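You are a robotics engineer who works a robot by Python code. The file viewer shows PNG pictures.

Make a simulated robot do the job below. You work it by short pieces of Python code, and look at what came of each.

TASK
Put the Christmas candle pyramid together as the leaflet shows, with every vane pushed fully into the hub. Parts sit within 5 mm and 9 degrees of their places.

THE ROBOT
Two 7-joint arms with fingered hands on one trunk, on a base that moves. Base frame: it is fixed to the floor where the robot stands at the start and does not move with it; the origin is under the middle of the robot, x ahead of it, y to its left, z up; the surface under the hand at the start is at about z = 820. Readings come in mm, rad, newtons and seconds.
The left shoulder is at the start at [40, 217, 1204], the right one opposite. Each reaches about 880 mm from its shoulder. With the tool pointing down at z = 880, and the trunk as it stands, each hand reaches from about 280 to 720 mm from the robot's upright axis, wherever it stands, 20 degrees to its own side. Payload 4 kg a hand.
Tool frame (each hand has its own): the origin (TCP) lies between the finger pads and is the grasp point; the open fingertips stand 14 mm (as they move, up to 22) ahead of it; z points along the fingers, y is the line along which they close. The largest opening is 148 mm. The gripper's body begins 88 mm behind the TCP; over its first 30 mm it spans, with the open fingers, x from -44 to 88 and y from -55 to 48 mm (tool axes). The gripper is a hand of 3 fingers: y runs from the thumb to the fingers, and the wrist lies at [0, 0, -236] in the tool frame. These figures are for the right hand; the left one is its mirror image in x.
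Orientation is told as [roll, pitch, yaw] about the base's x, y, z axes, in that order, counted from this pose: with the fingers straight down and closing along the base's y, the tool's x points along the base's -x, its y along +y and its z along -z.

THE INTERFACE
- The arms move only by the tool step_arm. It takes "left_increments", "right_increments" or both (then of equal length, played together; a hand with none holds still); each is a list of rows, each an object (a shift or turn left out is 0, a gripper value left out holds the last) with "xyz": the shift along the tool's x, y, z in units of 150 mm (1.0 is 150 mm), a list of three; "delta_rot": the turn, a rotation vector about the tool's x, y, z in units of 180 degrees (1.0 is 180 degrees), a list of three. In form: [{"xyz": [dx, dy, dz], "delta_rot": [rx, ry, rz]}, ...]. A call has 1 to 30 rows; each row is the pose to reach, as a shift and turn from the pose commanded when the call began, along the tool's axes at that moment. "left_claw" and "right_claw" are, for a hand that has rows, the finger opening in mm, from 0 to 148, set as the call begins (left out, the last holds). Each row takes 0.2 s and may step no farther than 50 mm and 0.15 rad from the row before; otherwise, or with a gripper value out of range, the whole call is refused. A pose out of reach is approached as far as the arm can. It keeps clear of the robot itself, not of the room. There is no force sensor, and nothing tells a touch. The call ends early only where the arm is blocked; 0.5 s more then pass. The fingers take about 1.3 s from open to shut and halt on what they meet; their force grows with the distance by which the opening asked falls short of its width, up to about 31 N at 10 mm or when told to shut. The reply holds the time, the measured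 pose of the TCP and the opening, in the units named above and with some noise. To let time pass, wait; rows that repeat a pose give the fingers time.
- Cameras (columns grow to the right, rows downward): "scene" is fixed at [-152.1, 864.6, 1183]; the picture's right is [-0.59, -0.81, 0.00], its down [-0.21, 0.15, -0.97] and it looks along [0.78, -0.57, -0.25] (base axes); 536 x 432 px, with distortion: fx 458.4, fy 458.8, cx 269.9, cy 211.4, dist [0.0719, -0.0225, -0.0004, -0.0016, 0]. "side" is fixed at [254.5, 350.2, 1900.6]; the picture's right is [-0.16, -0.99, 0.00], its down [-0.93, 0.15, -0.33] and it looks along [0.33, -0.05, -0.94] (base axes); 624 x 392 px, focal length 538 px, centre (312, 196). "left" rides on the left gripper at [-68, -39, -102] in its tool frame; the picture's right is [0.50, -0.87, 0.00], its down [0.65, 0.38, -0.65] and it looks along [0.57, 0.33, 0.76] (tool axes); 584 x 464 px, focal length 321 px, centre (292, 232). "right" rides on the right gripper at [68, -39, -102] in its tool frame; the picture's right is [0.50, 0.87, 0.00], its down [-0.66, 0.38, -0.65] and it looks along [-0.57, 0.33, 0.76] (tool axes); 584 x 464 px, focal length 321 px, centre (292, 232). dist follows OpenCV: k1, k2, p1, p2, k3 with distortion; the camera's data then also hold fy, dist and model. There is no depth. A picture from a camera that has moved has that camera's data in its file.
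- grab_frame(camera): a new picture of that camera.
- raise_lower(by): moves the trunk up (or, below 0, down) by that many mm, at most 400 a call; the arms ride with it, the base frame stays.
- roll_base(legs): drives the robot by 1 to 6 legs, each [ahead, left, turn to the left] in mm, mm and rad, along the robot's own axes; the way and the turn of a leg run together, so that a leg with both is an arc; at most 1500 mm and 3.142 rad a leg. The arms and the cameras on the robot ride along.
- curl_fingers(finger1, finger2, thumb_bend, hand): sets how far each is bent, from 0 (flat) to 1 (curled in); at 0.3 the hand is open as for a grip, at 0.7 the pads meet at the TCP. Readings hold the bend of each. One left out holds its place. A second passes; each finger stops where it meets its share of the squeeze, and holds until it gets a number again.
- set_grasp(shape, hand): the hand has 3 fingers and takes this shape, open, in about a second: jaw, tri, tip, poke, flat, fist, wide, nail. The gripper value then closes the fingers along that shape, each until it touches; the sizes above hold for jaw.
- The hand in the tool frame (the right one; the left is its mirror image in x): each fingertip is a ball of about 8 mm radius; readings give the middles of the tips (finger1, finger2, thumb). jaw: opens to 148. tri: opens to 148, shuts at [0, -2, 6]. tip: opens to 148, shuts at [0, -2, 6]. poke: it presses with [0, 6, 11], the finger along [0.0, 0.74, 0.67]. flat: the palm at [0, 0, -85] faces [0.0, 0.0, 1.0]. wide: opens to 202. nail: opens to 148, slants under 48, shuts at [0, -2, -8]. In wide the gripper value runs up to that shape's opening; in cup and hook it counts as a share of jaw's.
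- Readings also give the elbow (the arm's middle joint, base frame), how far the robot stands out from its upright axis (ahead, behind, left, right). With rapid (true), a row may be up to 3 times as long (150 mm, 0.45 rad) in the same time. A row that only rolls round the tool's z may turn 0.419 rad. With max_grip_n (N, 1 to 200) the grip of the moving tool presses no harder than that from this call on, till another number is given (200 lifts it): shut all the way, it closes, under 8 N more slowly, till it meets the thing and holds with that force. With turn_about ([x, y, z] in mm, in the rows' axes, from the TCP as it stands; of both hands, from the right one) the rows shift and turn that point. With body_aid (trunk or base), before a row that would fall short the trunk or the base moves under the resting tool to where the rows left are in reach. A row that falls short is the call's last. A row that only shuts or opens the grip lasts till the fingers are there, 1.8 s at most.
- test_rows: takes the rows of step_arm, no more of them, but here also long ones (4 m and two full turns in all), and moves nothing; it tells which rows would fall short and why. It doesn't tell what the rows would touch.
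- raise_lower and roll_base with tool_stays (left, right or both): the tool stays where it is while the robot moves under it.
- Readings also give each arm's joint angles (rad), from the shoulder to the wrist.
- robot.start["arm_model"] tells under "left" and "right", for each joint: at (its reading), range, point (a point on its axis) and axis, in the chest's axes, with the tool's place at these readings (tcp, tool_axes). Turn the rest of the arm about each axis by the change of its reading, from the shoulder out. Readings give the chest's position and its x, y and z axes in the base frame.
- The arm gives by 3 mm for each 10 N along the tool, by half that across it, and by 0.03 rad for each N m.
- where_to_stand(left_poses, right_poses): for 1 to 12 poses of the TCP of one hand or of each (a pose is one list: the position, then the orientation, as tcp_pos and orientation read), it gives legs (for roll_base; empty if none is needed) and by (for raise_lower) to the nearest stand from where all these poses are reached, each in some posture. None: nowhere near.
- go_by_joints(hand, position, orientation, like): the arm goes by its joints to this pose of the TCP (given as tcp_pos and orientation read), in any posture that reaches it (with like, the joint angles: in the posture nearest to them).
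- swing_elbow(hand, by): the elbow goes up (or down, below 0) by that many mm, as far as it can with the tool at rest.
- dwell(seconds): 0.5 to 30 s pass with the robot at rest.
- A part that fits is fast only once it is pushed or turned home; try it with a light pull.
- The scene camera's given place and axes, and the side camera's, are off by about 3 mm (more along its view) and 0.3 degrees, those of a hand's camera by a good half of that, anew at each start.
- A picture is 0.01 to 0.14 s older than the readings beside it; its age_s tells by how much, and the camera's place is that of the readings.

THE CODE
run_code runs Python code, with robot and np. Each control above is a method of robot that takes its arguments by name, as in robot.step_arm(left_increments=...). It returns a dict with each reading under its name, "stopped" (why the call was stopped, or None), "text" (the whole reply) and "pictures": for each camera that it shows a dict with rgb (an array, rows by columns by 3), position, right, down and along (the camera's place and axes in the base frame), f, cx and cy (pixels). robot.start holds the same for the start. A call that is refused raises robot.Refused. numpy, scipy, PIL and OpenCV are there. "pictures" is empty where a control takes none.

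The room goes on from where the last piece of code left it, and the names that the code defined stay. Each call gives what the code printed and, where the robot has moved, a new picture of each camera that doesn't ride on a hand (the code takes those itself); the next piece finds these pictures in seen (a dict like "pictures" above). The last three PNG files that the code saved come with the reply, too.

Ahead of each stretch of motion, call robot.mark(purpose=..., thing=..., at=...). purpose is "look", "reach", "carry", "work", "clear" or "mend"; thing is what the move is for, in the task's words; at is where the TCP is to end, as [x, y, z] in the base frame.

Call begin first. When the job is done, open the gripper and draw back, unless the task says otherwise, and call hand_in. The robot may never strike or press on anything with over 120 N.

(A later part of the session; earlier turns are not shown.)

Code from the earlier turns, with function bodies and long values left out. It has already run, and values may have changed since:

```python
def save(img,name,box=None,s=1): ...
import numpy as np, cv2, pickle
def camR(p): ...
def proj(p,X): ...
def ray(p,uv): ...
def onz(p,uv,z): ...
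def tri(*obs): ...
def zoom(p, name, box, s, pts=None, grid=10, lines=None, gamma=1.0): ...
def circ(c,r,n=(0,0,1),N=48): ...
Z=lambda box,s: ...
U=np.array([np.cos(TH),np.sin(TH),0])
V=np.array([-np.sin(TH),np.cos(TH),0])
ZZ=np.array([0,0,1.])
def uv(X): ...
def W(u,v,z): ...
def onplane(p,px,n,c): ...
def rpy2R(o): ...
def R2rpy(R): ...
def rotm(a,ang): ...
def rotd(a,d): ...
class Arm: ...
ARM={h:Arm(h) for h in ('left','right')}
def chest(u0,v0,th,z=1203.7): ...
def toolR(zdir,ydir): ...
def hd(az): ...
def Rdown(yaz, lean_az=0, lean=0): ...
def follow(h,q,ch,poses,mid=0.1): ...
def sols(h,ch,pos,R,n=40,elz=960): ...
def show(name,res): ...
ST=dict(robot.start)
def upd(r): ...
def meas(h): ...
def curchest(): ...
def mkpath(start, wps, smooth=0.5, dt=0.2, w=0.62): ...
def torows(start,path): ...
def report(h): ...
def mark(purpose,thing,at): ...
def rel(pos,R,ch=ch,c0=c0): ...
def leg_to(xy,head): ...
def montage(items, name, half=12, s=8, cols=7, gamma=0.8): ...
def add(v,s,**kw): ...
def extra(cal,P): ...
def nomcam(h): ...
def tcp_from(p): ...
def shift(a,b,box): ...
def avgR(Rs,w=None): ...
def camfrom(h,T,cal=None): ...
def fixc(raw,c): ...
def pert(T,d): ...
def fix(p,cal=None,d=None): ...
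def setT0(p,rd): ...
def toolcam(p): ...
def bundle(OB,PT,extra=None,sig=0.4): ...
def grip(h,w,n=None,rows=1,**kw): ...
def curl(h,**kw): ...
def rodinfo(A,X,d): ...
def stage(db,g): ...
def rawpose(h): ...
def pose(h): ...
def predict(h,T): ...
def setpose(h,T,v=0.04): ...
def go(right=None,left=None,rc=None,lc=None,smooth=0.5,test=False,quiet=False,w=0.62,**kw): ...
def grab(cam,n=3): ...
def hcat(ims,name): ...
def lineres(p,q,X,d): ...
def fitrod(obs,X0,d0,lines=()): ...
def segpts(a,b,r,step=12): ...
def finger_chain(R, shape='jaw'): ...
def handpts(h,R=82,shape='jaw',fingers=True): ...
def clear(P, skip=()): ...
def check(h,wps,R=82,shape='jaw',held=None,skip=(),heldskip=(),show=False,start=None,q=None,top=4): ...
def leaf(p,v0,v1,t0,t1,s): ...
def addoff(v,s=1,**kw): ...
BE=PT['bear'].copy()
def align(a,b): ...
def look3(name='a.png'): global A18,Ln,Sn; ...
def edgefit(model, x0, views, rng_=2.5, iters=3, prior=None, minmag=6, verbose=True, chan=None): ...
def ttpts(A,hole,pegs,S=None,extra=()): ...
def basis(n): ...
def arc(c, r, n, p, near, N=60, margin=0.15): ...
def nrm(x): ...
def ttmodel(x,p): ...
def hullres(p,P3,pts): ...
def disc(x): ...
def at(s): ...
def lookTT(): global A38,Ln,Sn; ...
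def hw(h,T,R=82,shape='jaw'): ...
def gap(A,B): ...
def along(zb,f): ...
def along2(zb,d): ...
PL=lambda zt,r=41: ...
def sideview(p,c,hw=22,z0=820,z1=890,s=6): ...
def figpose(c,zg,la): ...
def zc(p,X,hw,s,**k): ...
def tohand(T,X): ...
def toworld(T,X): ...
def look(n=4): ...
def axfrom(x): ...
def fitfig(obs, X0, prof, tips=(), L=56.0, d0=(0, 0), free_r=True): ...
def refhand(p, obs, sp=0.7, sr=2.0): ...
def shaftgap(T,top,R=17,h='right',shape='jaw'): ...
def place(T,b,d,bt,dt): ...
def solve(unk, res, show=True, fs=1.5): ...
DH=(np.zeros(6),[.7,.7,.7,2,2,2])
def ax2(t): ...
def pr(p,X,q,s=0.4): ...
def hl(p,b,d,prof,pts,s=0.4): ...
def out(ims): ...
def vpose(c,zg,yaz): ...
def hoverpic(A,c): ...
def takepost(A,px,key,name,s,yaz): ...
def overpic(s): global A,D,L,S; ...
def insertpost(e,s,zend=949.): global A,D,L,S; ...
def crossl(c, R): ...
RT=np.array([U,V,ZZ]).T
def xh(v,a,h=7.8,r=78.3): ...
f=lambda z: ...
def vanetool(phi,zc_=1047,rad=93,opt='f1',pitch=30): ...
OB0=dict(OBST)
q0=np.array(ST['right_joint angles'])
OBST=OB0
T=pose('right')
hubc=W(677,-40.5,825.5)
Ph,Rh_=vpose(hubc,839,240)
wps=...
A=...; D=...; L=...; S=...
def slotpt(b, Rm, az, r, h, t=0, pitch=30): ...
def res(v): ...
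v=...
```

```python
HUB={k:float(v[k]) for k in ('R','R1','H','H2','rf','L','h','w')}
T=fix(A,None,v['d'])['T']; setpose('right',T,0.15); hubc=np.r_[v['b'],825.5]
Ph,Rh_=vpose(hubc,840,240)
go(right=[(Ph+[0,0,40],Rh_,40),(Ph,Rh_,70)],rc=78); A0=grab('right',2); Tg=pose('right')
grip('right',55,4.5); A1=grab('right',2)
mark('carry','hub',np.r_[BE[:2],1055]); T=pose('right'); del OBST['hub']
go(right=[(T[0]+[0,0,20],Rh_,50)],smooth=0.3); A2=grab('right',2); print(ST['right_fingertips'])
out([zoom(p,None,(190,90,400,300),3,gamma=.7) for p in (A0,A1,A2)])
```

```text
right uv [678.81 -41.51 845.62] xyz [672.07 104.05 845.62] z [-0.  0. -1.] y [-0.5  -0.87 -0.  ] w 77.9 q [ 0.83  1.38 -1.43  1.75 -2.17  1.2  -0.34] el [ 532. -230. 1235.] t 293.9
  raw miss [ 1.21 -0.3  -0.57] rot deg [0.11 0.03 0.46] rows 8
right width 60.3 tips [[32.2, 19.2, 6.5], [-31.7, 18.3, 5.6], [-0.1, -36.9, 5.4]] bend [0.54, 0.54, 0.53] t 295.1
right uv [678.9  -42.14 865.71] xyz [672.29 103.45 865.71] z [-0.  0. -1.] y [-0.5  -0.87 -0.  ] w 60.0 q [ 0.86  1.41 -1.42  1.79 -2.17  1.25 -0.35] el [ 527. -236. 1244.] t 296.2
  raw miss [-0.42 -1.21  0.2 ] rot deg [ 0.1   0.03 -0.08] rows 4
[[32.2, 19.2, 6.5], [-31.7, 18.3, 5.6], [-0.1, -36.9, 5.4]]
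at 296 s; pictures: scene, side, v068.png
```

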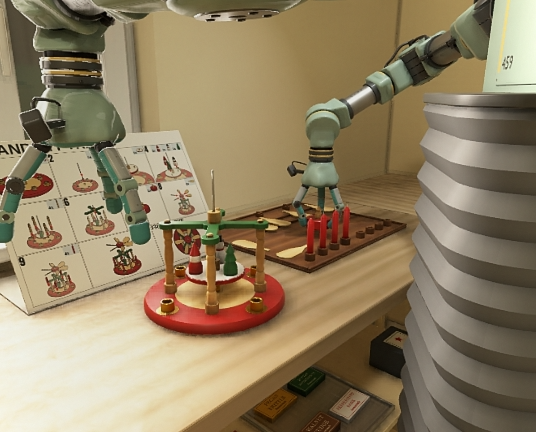

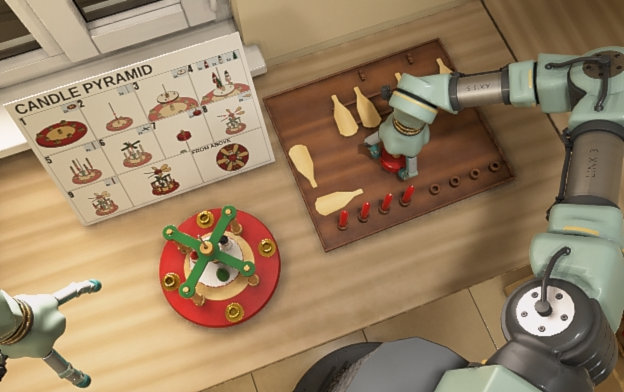

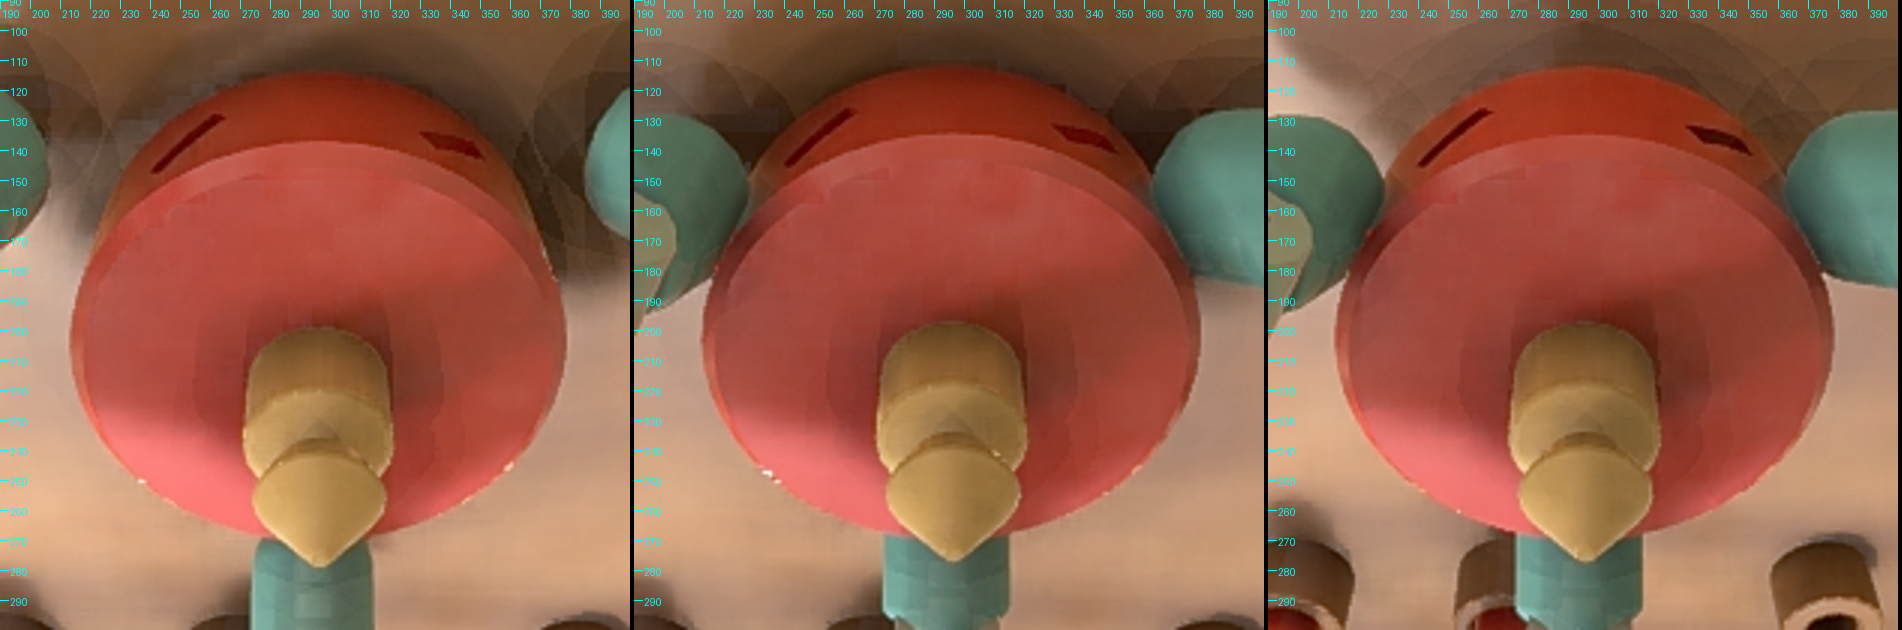

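```python
TOP,r=tri((S,(212.3,169)),(D,(198.5,235.5))); print(uv(TOP),r)
T=pose('right'); bh=tohand(Tg,hubc)[0]; print(bh)
heldH=[(20*np.cos(a),20*np.sin(a),8,12.5) for a in np.radians(np.arange(0,360,45))]+[(0,0,8,12)]
P1=np.r_[TOP[:2],1052.6+7+20.3]; R1=Rdown(240)
wps=[(T[0]+[0,0,70],T[1],170),(W(660,120,1040),R1,230),(P1+[0,0,12]+60*hd(285),R1,230),(P1+[0,0,8],R1,120),(P1,R1,30)]
check('right',wps,R=38,held=heldH,top=6,heldskip=('table',))
if go(right=wps,test=True):
    go(right=wps)
    S,D,L,A=look(5)
    def hubl(b,d=ZZ): return [circ(b,HUB['R'],d),circ(b+HUB['H2']*d,HUB['R'],d),circ(b+HUB['H']*d,HUB['R1'],d),circ(b+HUB['H']*d,9.1,d),np.array([b,b+HUB['L']*d])]
    T=pose('right'); b=toworld(T,bh)[0]; d=T[1]@(Tg[1].T@ZZ); ln=hubl(b,d)+[np.array([BE,TOP])]; print(uv(b),uv(d*100))
    out([zoom(A,None,(200,50,390,290),4,lines=ln),zc(S,TOP+[0,0,15],36,13,lines=ln)])
```

```text
[ 600.81  374.2  1052.97] [-0.13 -0.04  0.12  0.06]
[-0.78  0.24 20.12]
clear: [(('held', 'shaft'), 6, 17), (('hand', 'table'), 24, 0), (('hand', 'k4'), 25, 0), (('hand', 'shaft'), 26, 13), (('hand', 'k3'), 44, 4), (('held', 'k4'), 51, 3)] q [ 1.65  0.46 -1.65  1.63 -2.09  1.85  0.14] err 0.0
18 rows: ok
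right uv [ 599.6   372.81 1079.68] xyz [ 506.42  491.98 1079.68] z [-0.  0. -1.] y [-0.5  -0.86  0.  ] w 60.3 q [ 1.47  0.46 -1.35  1.67 -2.42  2.18 -0.02] el [ 624.   94. 1271.] t 301.0
  raw miss [-1.23 -1.4  -0.22] rot deg [ 0.01  0.04 -0.12] rows 18
[ 598.79  372.99 1059.56] [  0.02   0.11 100.  ]
at 301 s; pictures: scene, side, v069.png
```

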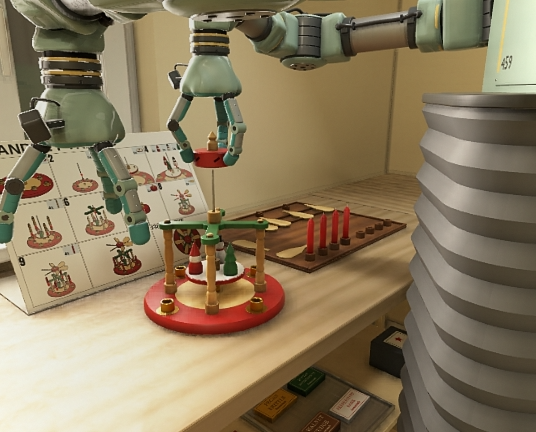

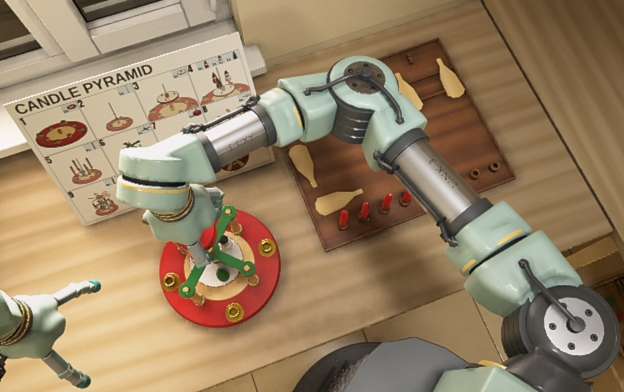

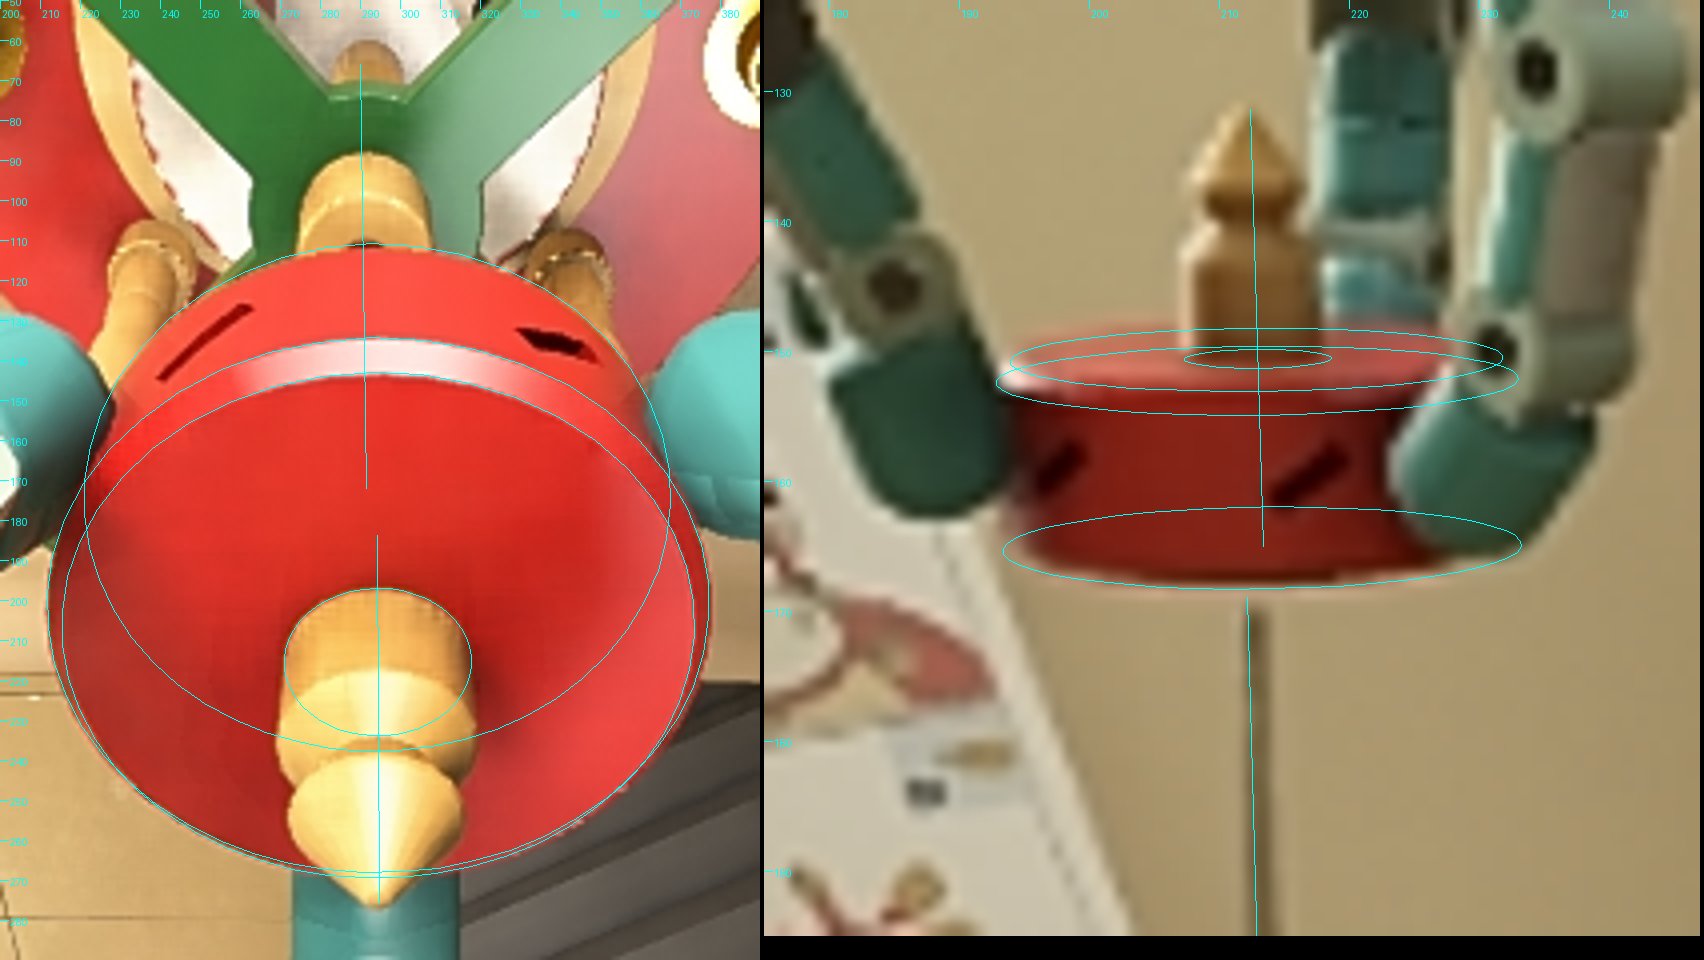

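```python
ln2=[np.array([BE,TOP]),circ(W(598.3,375.85,981),10.8),circ(W(598.3,375.85,981),3)]
out([zoom(S,None,(200,128,226,216),11,gamma=1.2),zoom(L,None,(140,360,200,464),9,lines=ln2),zoom(A,None,(262,75,322,125),10,lines=ln2)])
```

```text
at 301 s; pictures: v070.png
```

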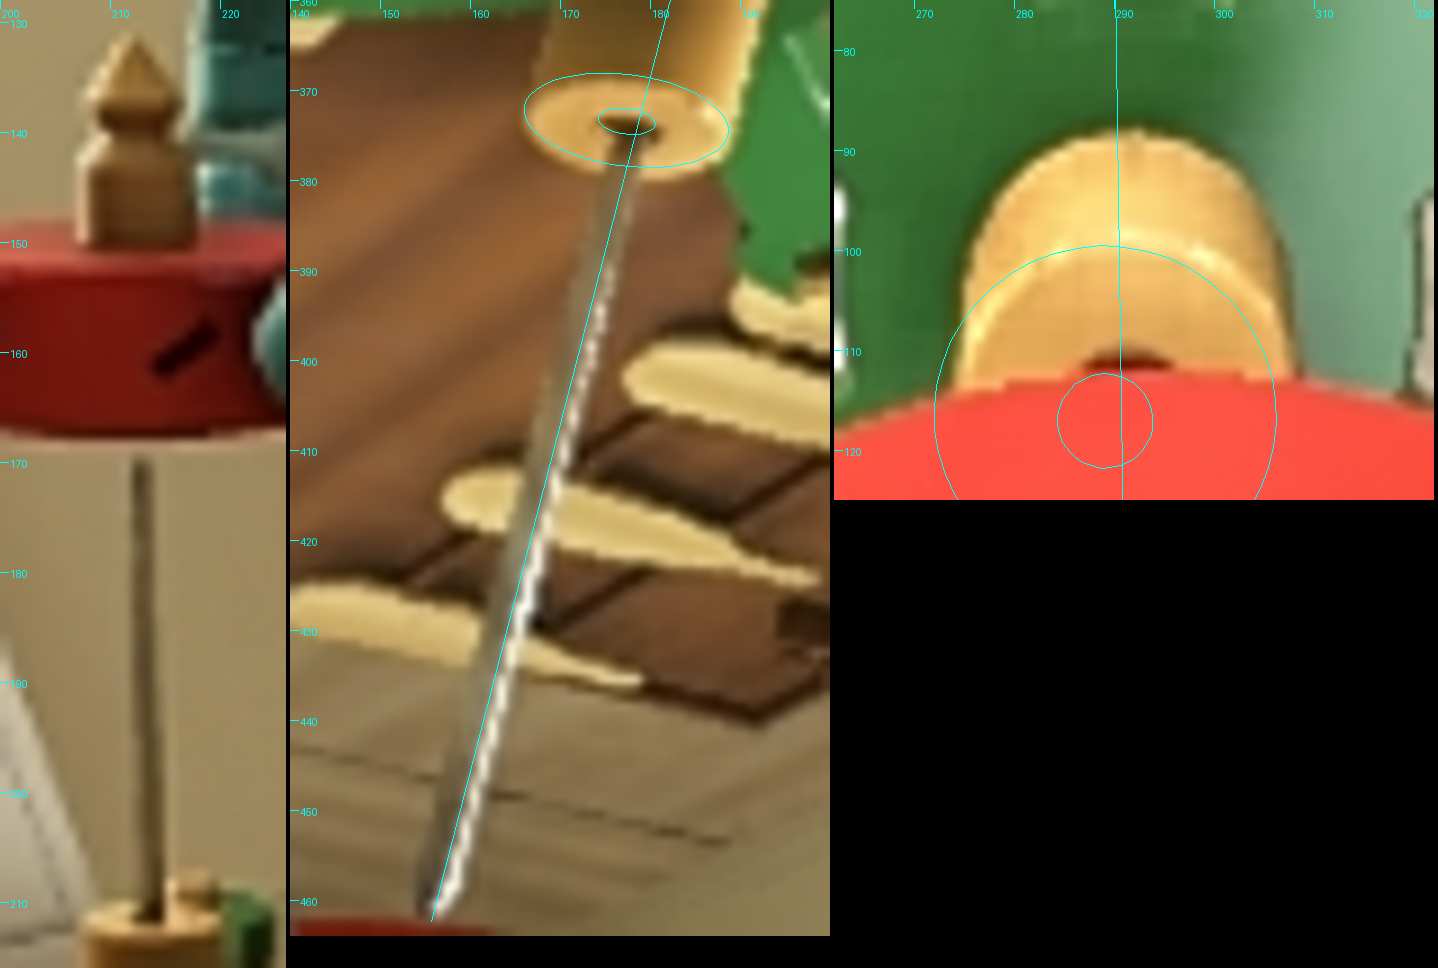

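```python
dh=Tg[1].T@ZZ
def res(v):
    A_=fix(A,None,v['d']); T=A_['T']; b=toworld(T,bh)[0]; d=T[1]@dh
    return [pr(A_,v['X'],(291.3,114.8)),pr(L,v['X'],(178,374.3)),pr(S,v['X'],(213.3,211.8)),pr(S,v['top'],(212.4,169)),pr(L,v['top'],(156.3,462)),
            pr(S,b+HUB['L']*d,(212.1,130.8)),pr(S,b+30*d,(212.4,146))[:1]]
v=solve({'d':DH,'X':(W(598.3,375.85,981.3),0.7),'top':(TOP,0.8)},res)
T=fix(A,None,v['d'])['T']; b=toworld(T,bh)[0]; e=v['top']-b; print(uv(b),uv(e))
```

```text
res [-0.2  0.3] | [ 0.1 -0.4] | [ 0.4 -0.6] | [-0.8  0.3] | [-0.4  0.1] | [0.  0.6] | [0.4]
{'d': ([-0.41, 0.76, 0.74, 0.27, 0.5, 0.0], [0.51, 0.41, 0.53, 1.9, 1.98, 2.0]), 'X': ([599.23, 375.41, 981.2], [0.43, 0.42, 0.35]), 'top': ([601.16, 374.07, 1052.68], [0.5, 0.6, 0.28])}
[ 598.54  373.83 1060.3 ] [ 2.61  0.24 -7.62]
at 301 s; pictures: none, as the robot has not moved
```

```python
setpose('right',T,0.1); e=2.3*U+0.3*V
go(right=[(T[0]+e-3.5*ZZ,T[1],12),(T[0]+e-18*ZZ,T[1],12)],smooth=0.3)
S,D,L,A=look(4)
T=pose('right'); b=toworld(T,bh)[0]; d=T[1]@dh; ln=hubl(b,d); print(uv(b),uv(d*100),ST['right_fingertips'])
out([zoom(A,None,(200,50,390,290),4,lines=ln),zc(S,TOP+[0,0,5],36,13,lines=ln)])
```

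```text
right uv [ 601.34  374.21 1062.76] xyz [ 507.82  493.72 1062.76] z [-0.  0. -1.] y [-0.5  -0.87  0.  ] w 60.3 q [ 1.44  0.46 -1.35  1.66 -2.43  2.15 -0.01] el [ 626.   95. 1260.] t 303.3
  raw miss [-0.8   0.68  0.86] rot deg [-0.02 -0.02  0.03] rows 10
[ 600.53  374.4  1042.64] [  0.04   0.09 100.  ] [[31.7, 17.8, 5.5], [-31.7, 18.3, 5.6], [-0.1, -36.9, 5.4]]
at 303 s; pictures: scene, side, v071.png
```

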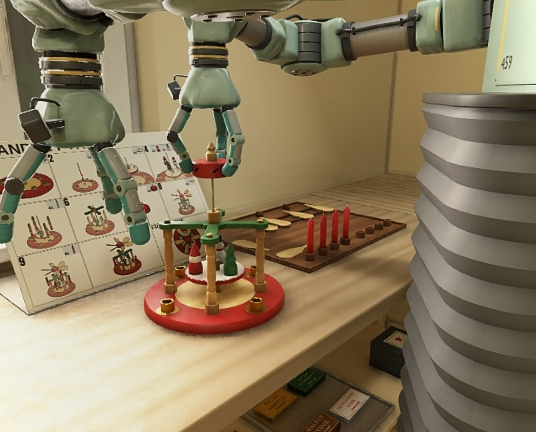

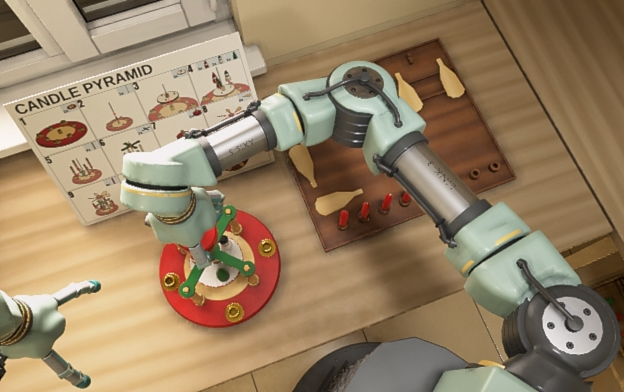

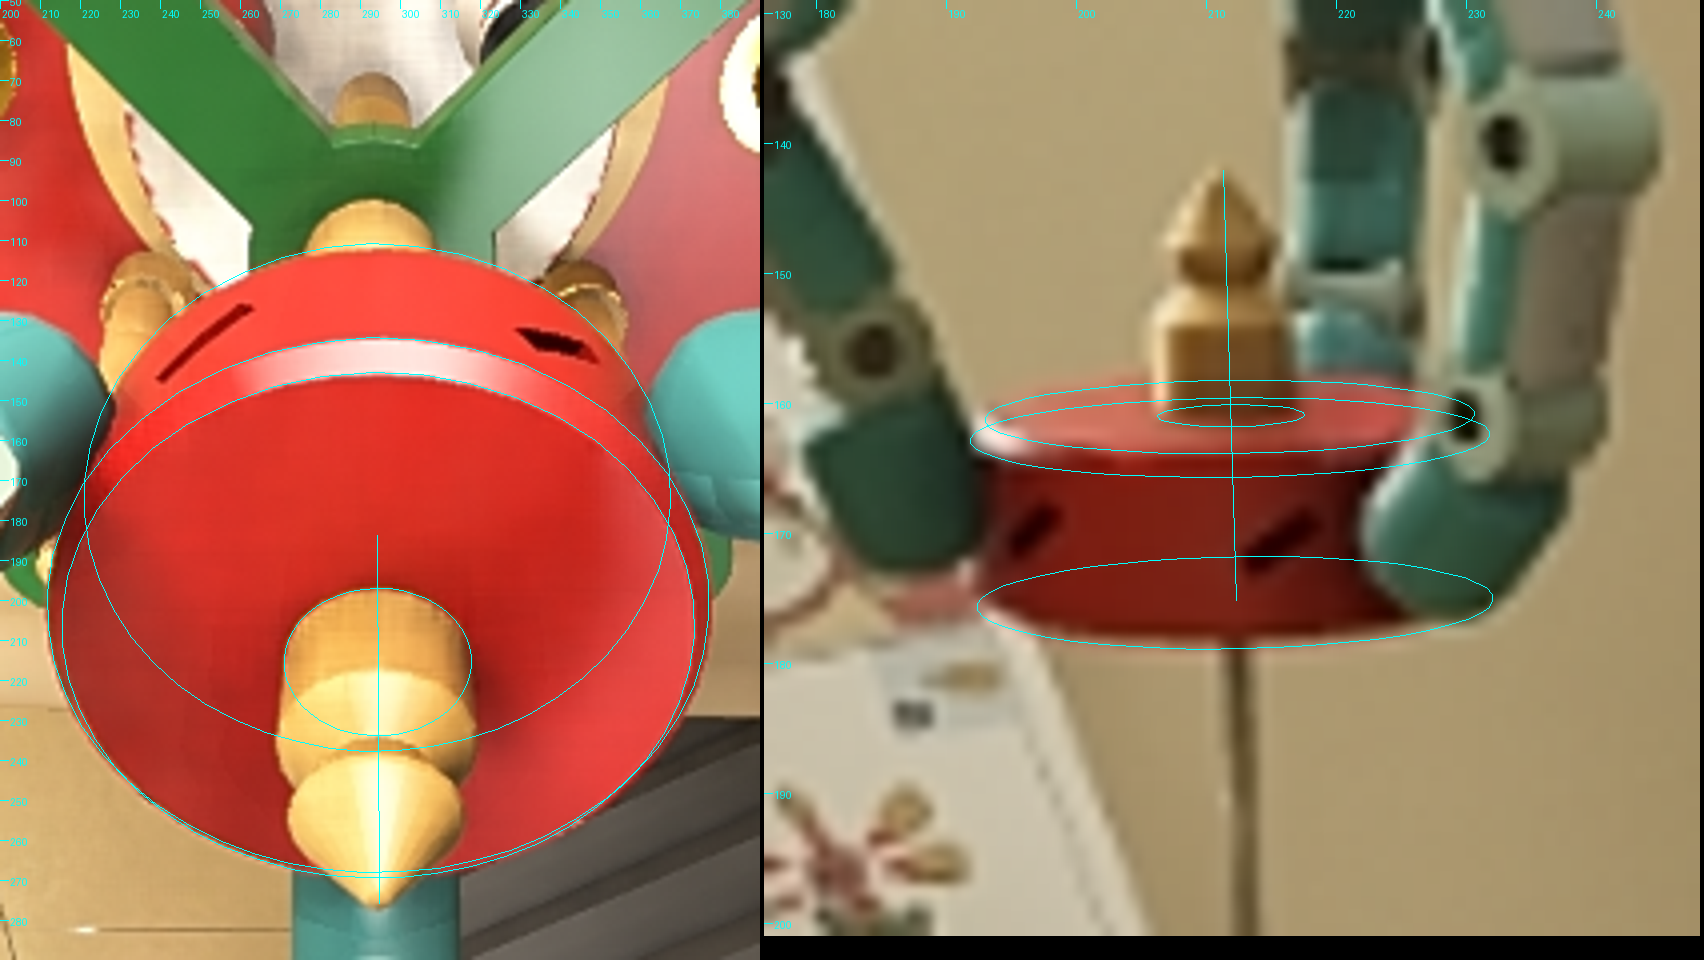

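```python
T=pose('right')
go(right=[(T[0]-0.8*U+0.6*V-9*ZZ,T[1],10)],smooth=0.3)
S,D,L,A=look(4)
T=pose('right'); b=toworld(T,bh)[0]; d=T[1]@dh; ln=hubl(b,d); print(uv(b),uv(d*100),ST['right_fingertips'])
out([zoom(A,None,(200,50,390,290),4,lines=ln),zc(S,TOP+[0,0,-5],36,13,lines=ln)])
```

```text
right uv [ 600.84  374.77 1054.09] xyz [ 507.21  494.17 1054.09] z [-0.  0. -1.] y [-0.5  -0.87 -0.  ] w 60.3 q [ 1.42  0.46 -1.36  1.66 -2.44  2.14 -0.  ] el [ 624.   92. 1253.] t 304.6
  raw miss [ 0.76 -0.09  0.83] rot deg [ 0.06 -0.05 -0.  ] rows 6
[ 600.04  374.97 1033.97] [  0.     0.04 100.  ] [[31.7, 17.8, 5.5], [-31.7, 18.3, 5.6], [-0.1, -36.9, 5.4]]
at 305 s; pictures: scene, side, v072.png
```

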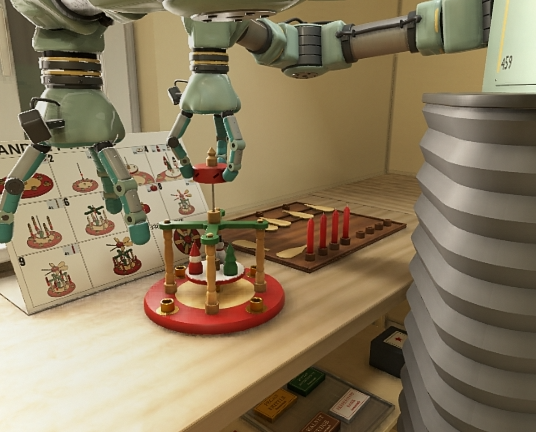

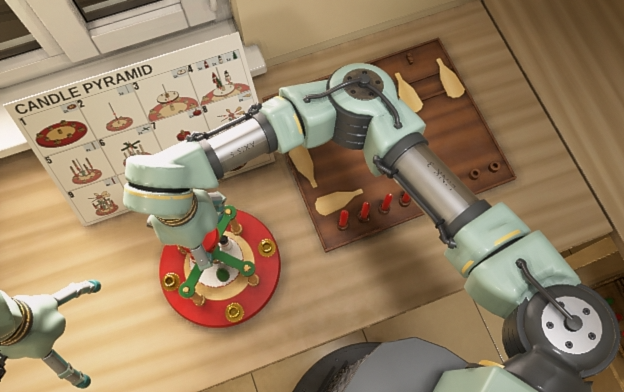

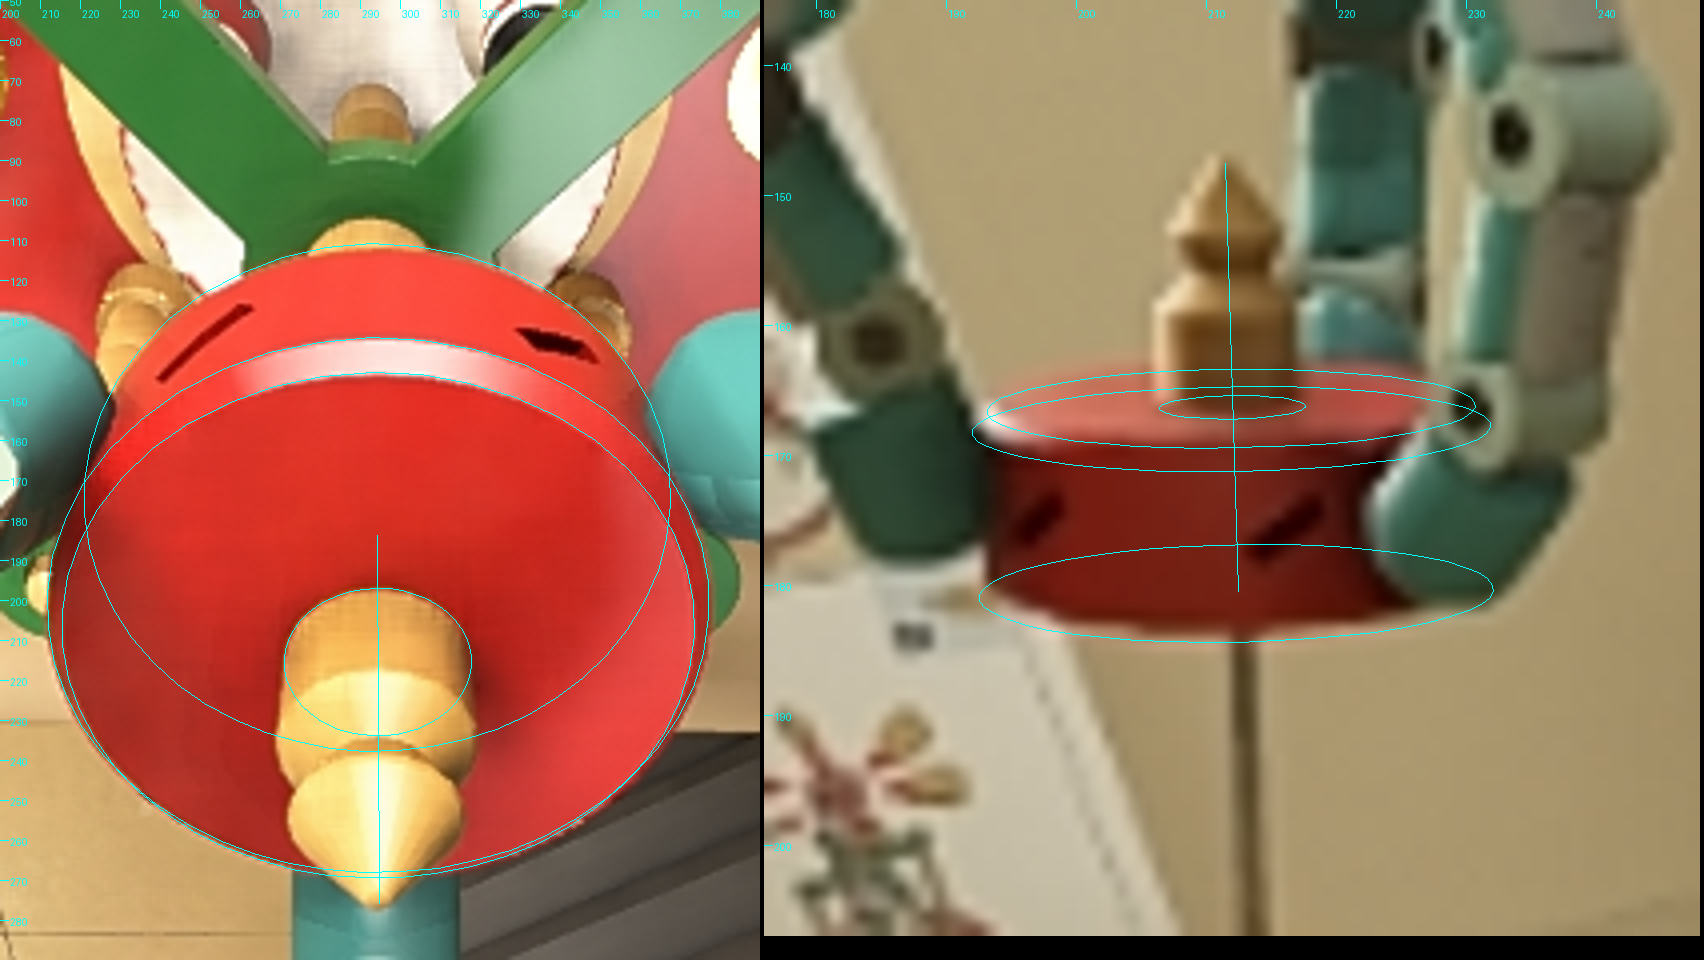

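```python
T=pose('right')
go(right=[(T[0]-5*ZZ,T[1],10)],smooth=0.2)
S,D,L,A=look(4)
T=pose('right'); b=toworld(T,bh)[0]; d=T[1]@dh; ln=hubl(b,d); print(uv(b),uv(d*100),ST['right_fingertips'])
out([zoom(A,None,(200,50,390,290),4,lines=ln),zc(S,TOP+[0,0,-5],36,13,lines=ln)])
```

```text
right uv [ 601.29  374.34 1049.9 ] xyz [ 507.75  493.84 1049.9 ] z [-0.  0. -1.] y [-0.5  -0.87 -0.  ] w 60.3 q [ 1.41  0.46 -1.36  1.66 -2.44  2.13 -0.  ] el [ 622.   95. 1252.] t 305.7
  raw miss [ 1.15 -1.11  2.08] rot deg [ 0.09 -0.04  0.  ] rows 4
[ 600.5   374.55 1029.78] [ -0.03  -0.04 100.  ] [[31.7, 17.8, 5.5], [-31.7, 18.3, 5.6], [-0.1, -36.9, 5.4]]
at 306 s; pictures: scene, side, v073.png
```

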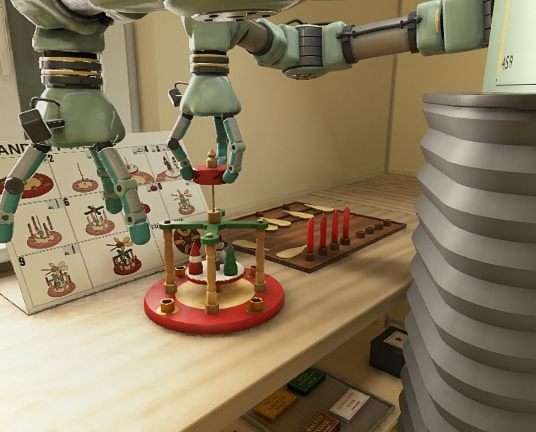

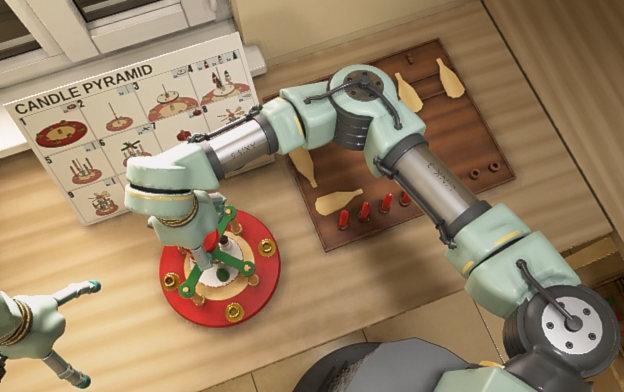

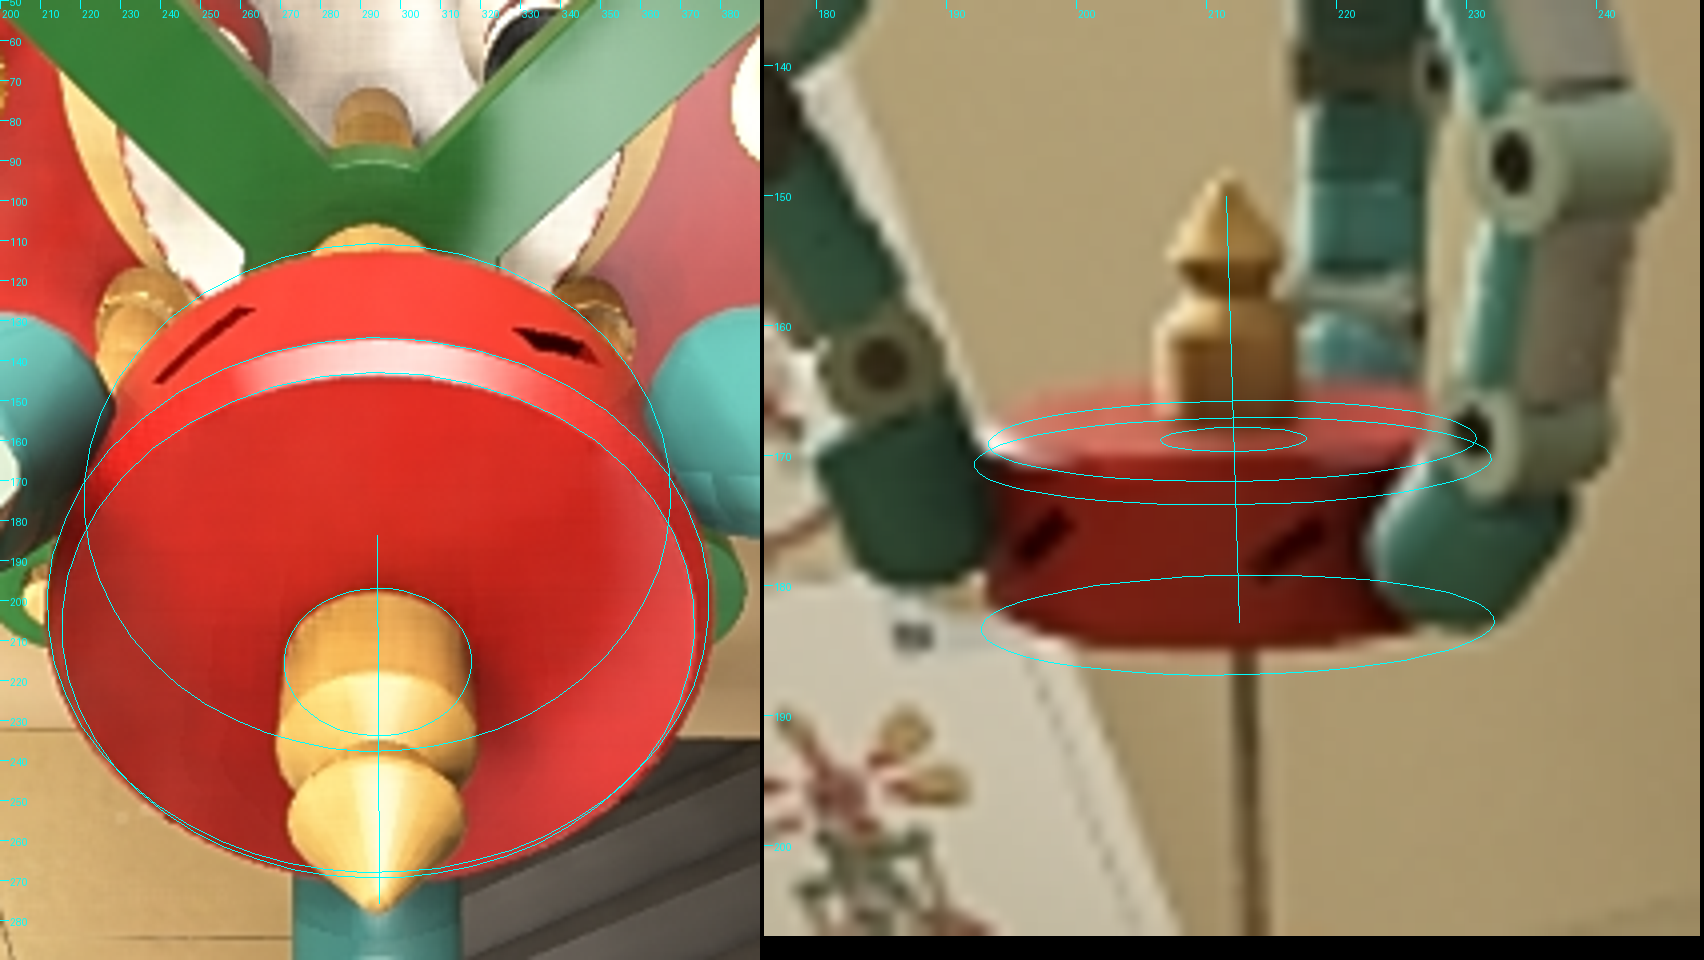

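```python
HB=W(600,374.7,1032.6)
TL=pose('left'); print(uv(TL[0]),uv(L['position']))
pts=np.array([HB+12.5*ZZ+32*hd(183),HB+12.5*ZZ,HB+12.5*ZZ+32*hd(330),HB+12.5*ZZ+77*hd(330),HB+12.5*ZZ+120*hd(330),HB+54*ZZ])
for P,yaz,la,le in ((W(535,623,1029),250,0,0),(W(570,605,1085),243,0,0),(W(590,600,1085),238,0,0),(W(590,590,1065),238,95,10)):
    R=Rdown(yaz,la,le); cam=camfrom('left',(P,R)); cam['dist']=None
    H=toworld((P,R),handpts('left',82)[:,:3]); 
    print(uv(P),uv(cam['position']).round(),proj({**L,**cam},pts).round().tolist(),'min radius',np.hypot(*(H-HB)[:,:2].T).min().round())
    go(left=[(P,R)],test=True)
```

```text
[ 535.4   623.4  1030.48] [ 484.51  684.16 1130.38]
[ 535.  623. 1029.] [ 484.  684. 1129.] [[119.0, 443.0], [158.0, 451.0], [180.0, 461.0], [205.0, 474.0], [226.0, 484.0], [141.0, 517.0]] min radius 186.0
3 rows: ok
[ 570.  605. 1085.] [ 527.  672. 1185.] [[146.0, 363.0], [181.0, 371.0], [203.0, 385.0], [229.0, 402.0], [250.0, 416.0], [168.0, 421.0]] min radius 162.0
4 rows: ok
[ 590.  600. 1085.] [ 553.  670. 1185.] [[147.0, 361.0], [183.0, 368.0], [207.0, 382.0], [237.0, 398.0], [261.0, 412.0], [171.0, 419.0]] min radius 156.0
5 rows: ok
[ 590.  590. 1065.] [ 551.  677. 1150.] [[157.0, 334.0], [193.0, 342.0], [216.0, 354.0], [245.0, 368.0], [268.0, 379.0], [179.0, 391.0]] min radius 146.0
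5 rows: ok
at 306 s; pictures: scene, side
```

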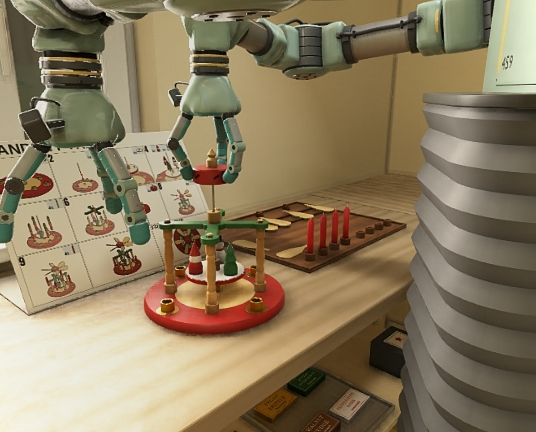

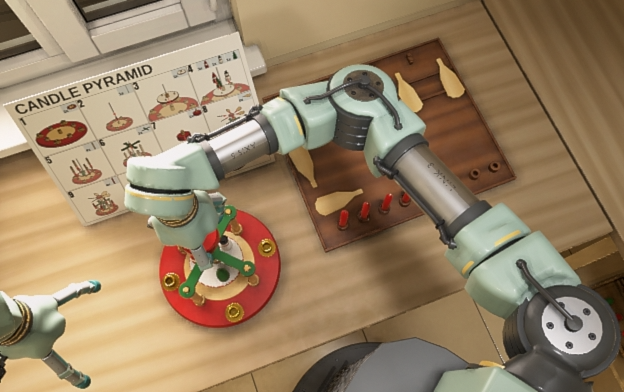

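```python
T=pose('right'); OBST['shaft']=(599.5,375,3,1054); OBST['hubm']=(600,374.7,32.5,1057); OBST['fin']=(600,374.7,9,1087)
Pv,Rv=vpose(W(801,-137,0),833.7,120)
wps=[(T[0]+50*ZZ,T[1],120),(T[0]+55*ZZ+90*hd(299),Rdown(225),200),(W(740,60,1010),Rdown(170),240),(Pv+[0,0,70],Rv,240),(Pv+[0,0,45],Rv,80)]
wl=[(W(590,590,1065),Rdown(238,95,10),60)]
check('right',wps,R=48,top=5,show=True)
if go(right=wps,left=wl,test=True):
    mark('clear','hub',wps[1][0]); grip('right',76)
    mark('reach','first vane',Pv); go(right=wps,left=wl)
    S,D,L,A=look(6)
    out([zoom(A,None,(0,0,584,330),3,grid=20)])
    out([zc(S,HB+20*ZZ,32,10),zc(L,HB+20*ZZ,50,7,gamma=.7),zc(D,HB+20*ZZ,26,11)])
```

```text
0 [ 1.45  0.46 -1.41  1.63 -2.38  2.07  0.02] 0.0 [ 625.   97. 1262.]
4 [ 1.63  0.61 -1.53  1.7  -2.18  2.    0.16] 0.0 [ 635.   43. 1318.]
8 [ 1.6   0.93 -1.61  1.79 -2.16  1.89  0.46] 0.0 [ 626.  -71. 1306.]
12 [ 1.51  1.18 -1.63  1.73 -2.16  1.76  0.7 ] 0.0 [ 593. -157. 1287.]
16 [ 1.35  1.32 -1.61  1.53 -2.08  1.57  0.92] 0.0 [ 562. -203. 1273.]
20 [ 1.17  1.34 -1.58  1.19 -1.9   1.37  1.06] 0.0 [ 554. -211. 1254.]
23 [ 1.09  1.3  -1.56  1.1  -1.84  1.31  1.07] 0.0 [ 558. -203. 1241.]
clear: [(('hand', 'hubm'), 5, 0), (('hand', 'fin'), 21, 3), (('hand', 'shaft'), 34, 0), (('hand', 'table'), 37, 23), (('hand', 'boss'), 60, 0)] q [ 1.09  1.3  -1.56  1.1  -1.84  1.31  1.07] err 0.0
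24 rows: ok
right width 75.3 tips [[39.5, 23.1, 4.9], [-39.2, 23.0, 6.3], [-0.2, -44.6, 6.6]] bend [0.5, 0.5, 0.49] t 306.9
right uv [ 802.34 -136.68  885.15] xyz [813.04  37.38 885.15] z [ 0. -0. -1.] y [-0.5   0.87 -0.  ] w 75.5 q [ 0.65  1.28 -0.89  1.13 -2.14  1.52  1.  ] el [ 543. -212. 1207.] t 313.0
  raw miss [1.34 0.32 0.45] rot deg [-0.02 -0.05  0.03] rows 24
left uv [ 591.11  590.26 1064.9 ] xyz [ 451.79  702.64 1064.9 ] z [ 0.02 -0.17 -0.98] y [-0.53 -0.83  0.14] w 146.7 q [ 1.54  0.17 -1.48  0.81 -2.1   1.93  0.41] el [ 300.  606. 1291.] t 313.0
  raw miss [ 1.26  0.3  -0.11] rot deg [ 0.08 -0.3  -0.2 ] rows 24
at 313 s; pictures: scene, side, v074.png, v075.png
```

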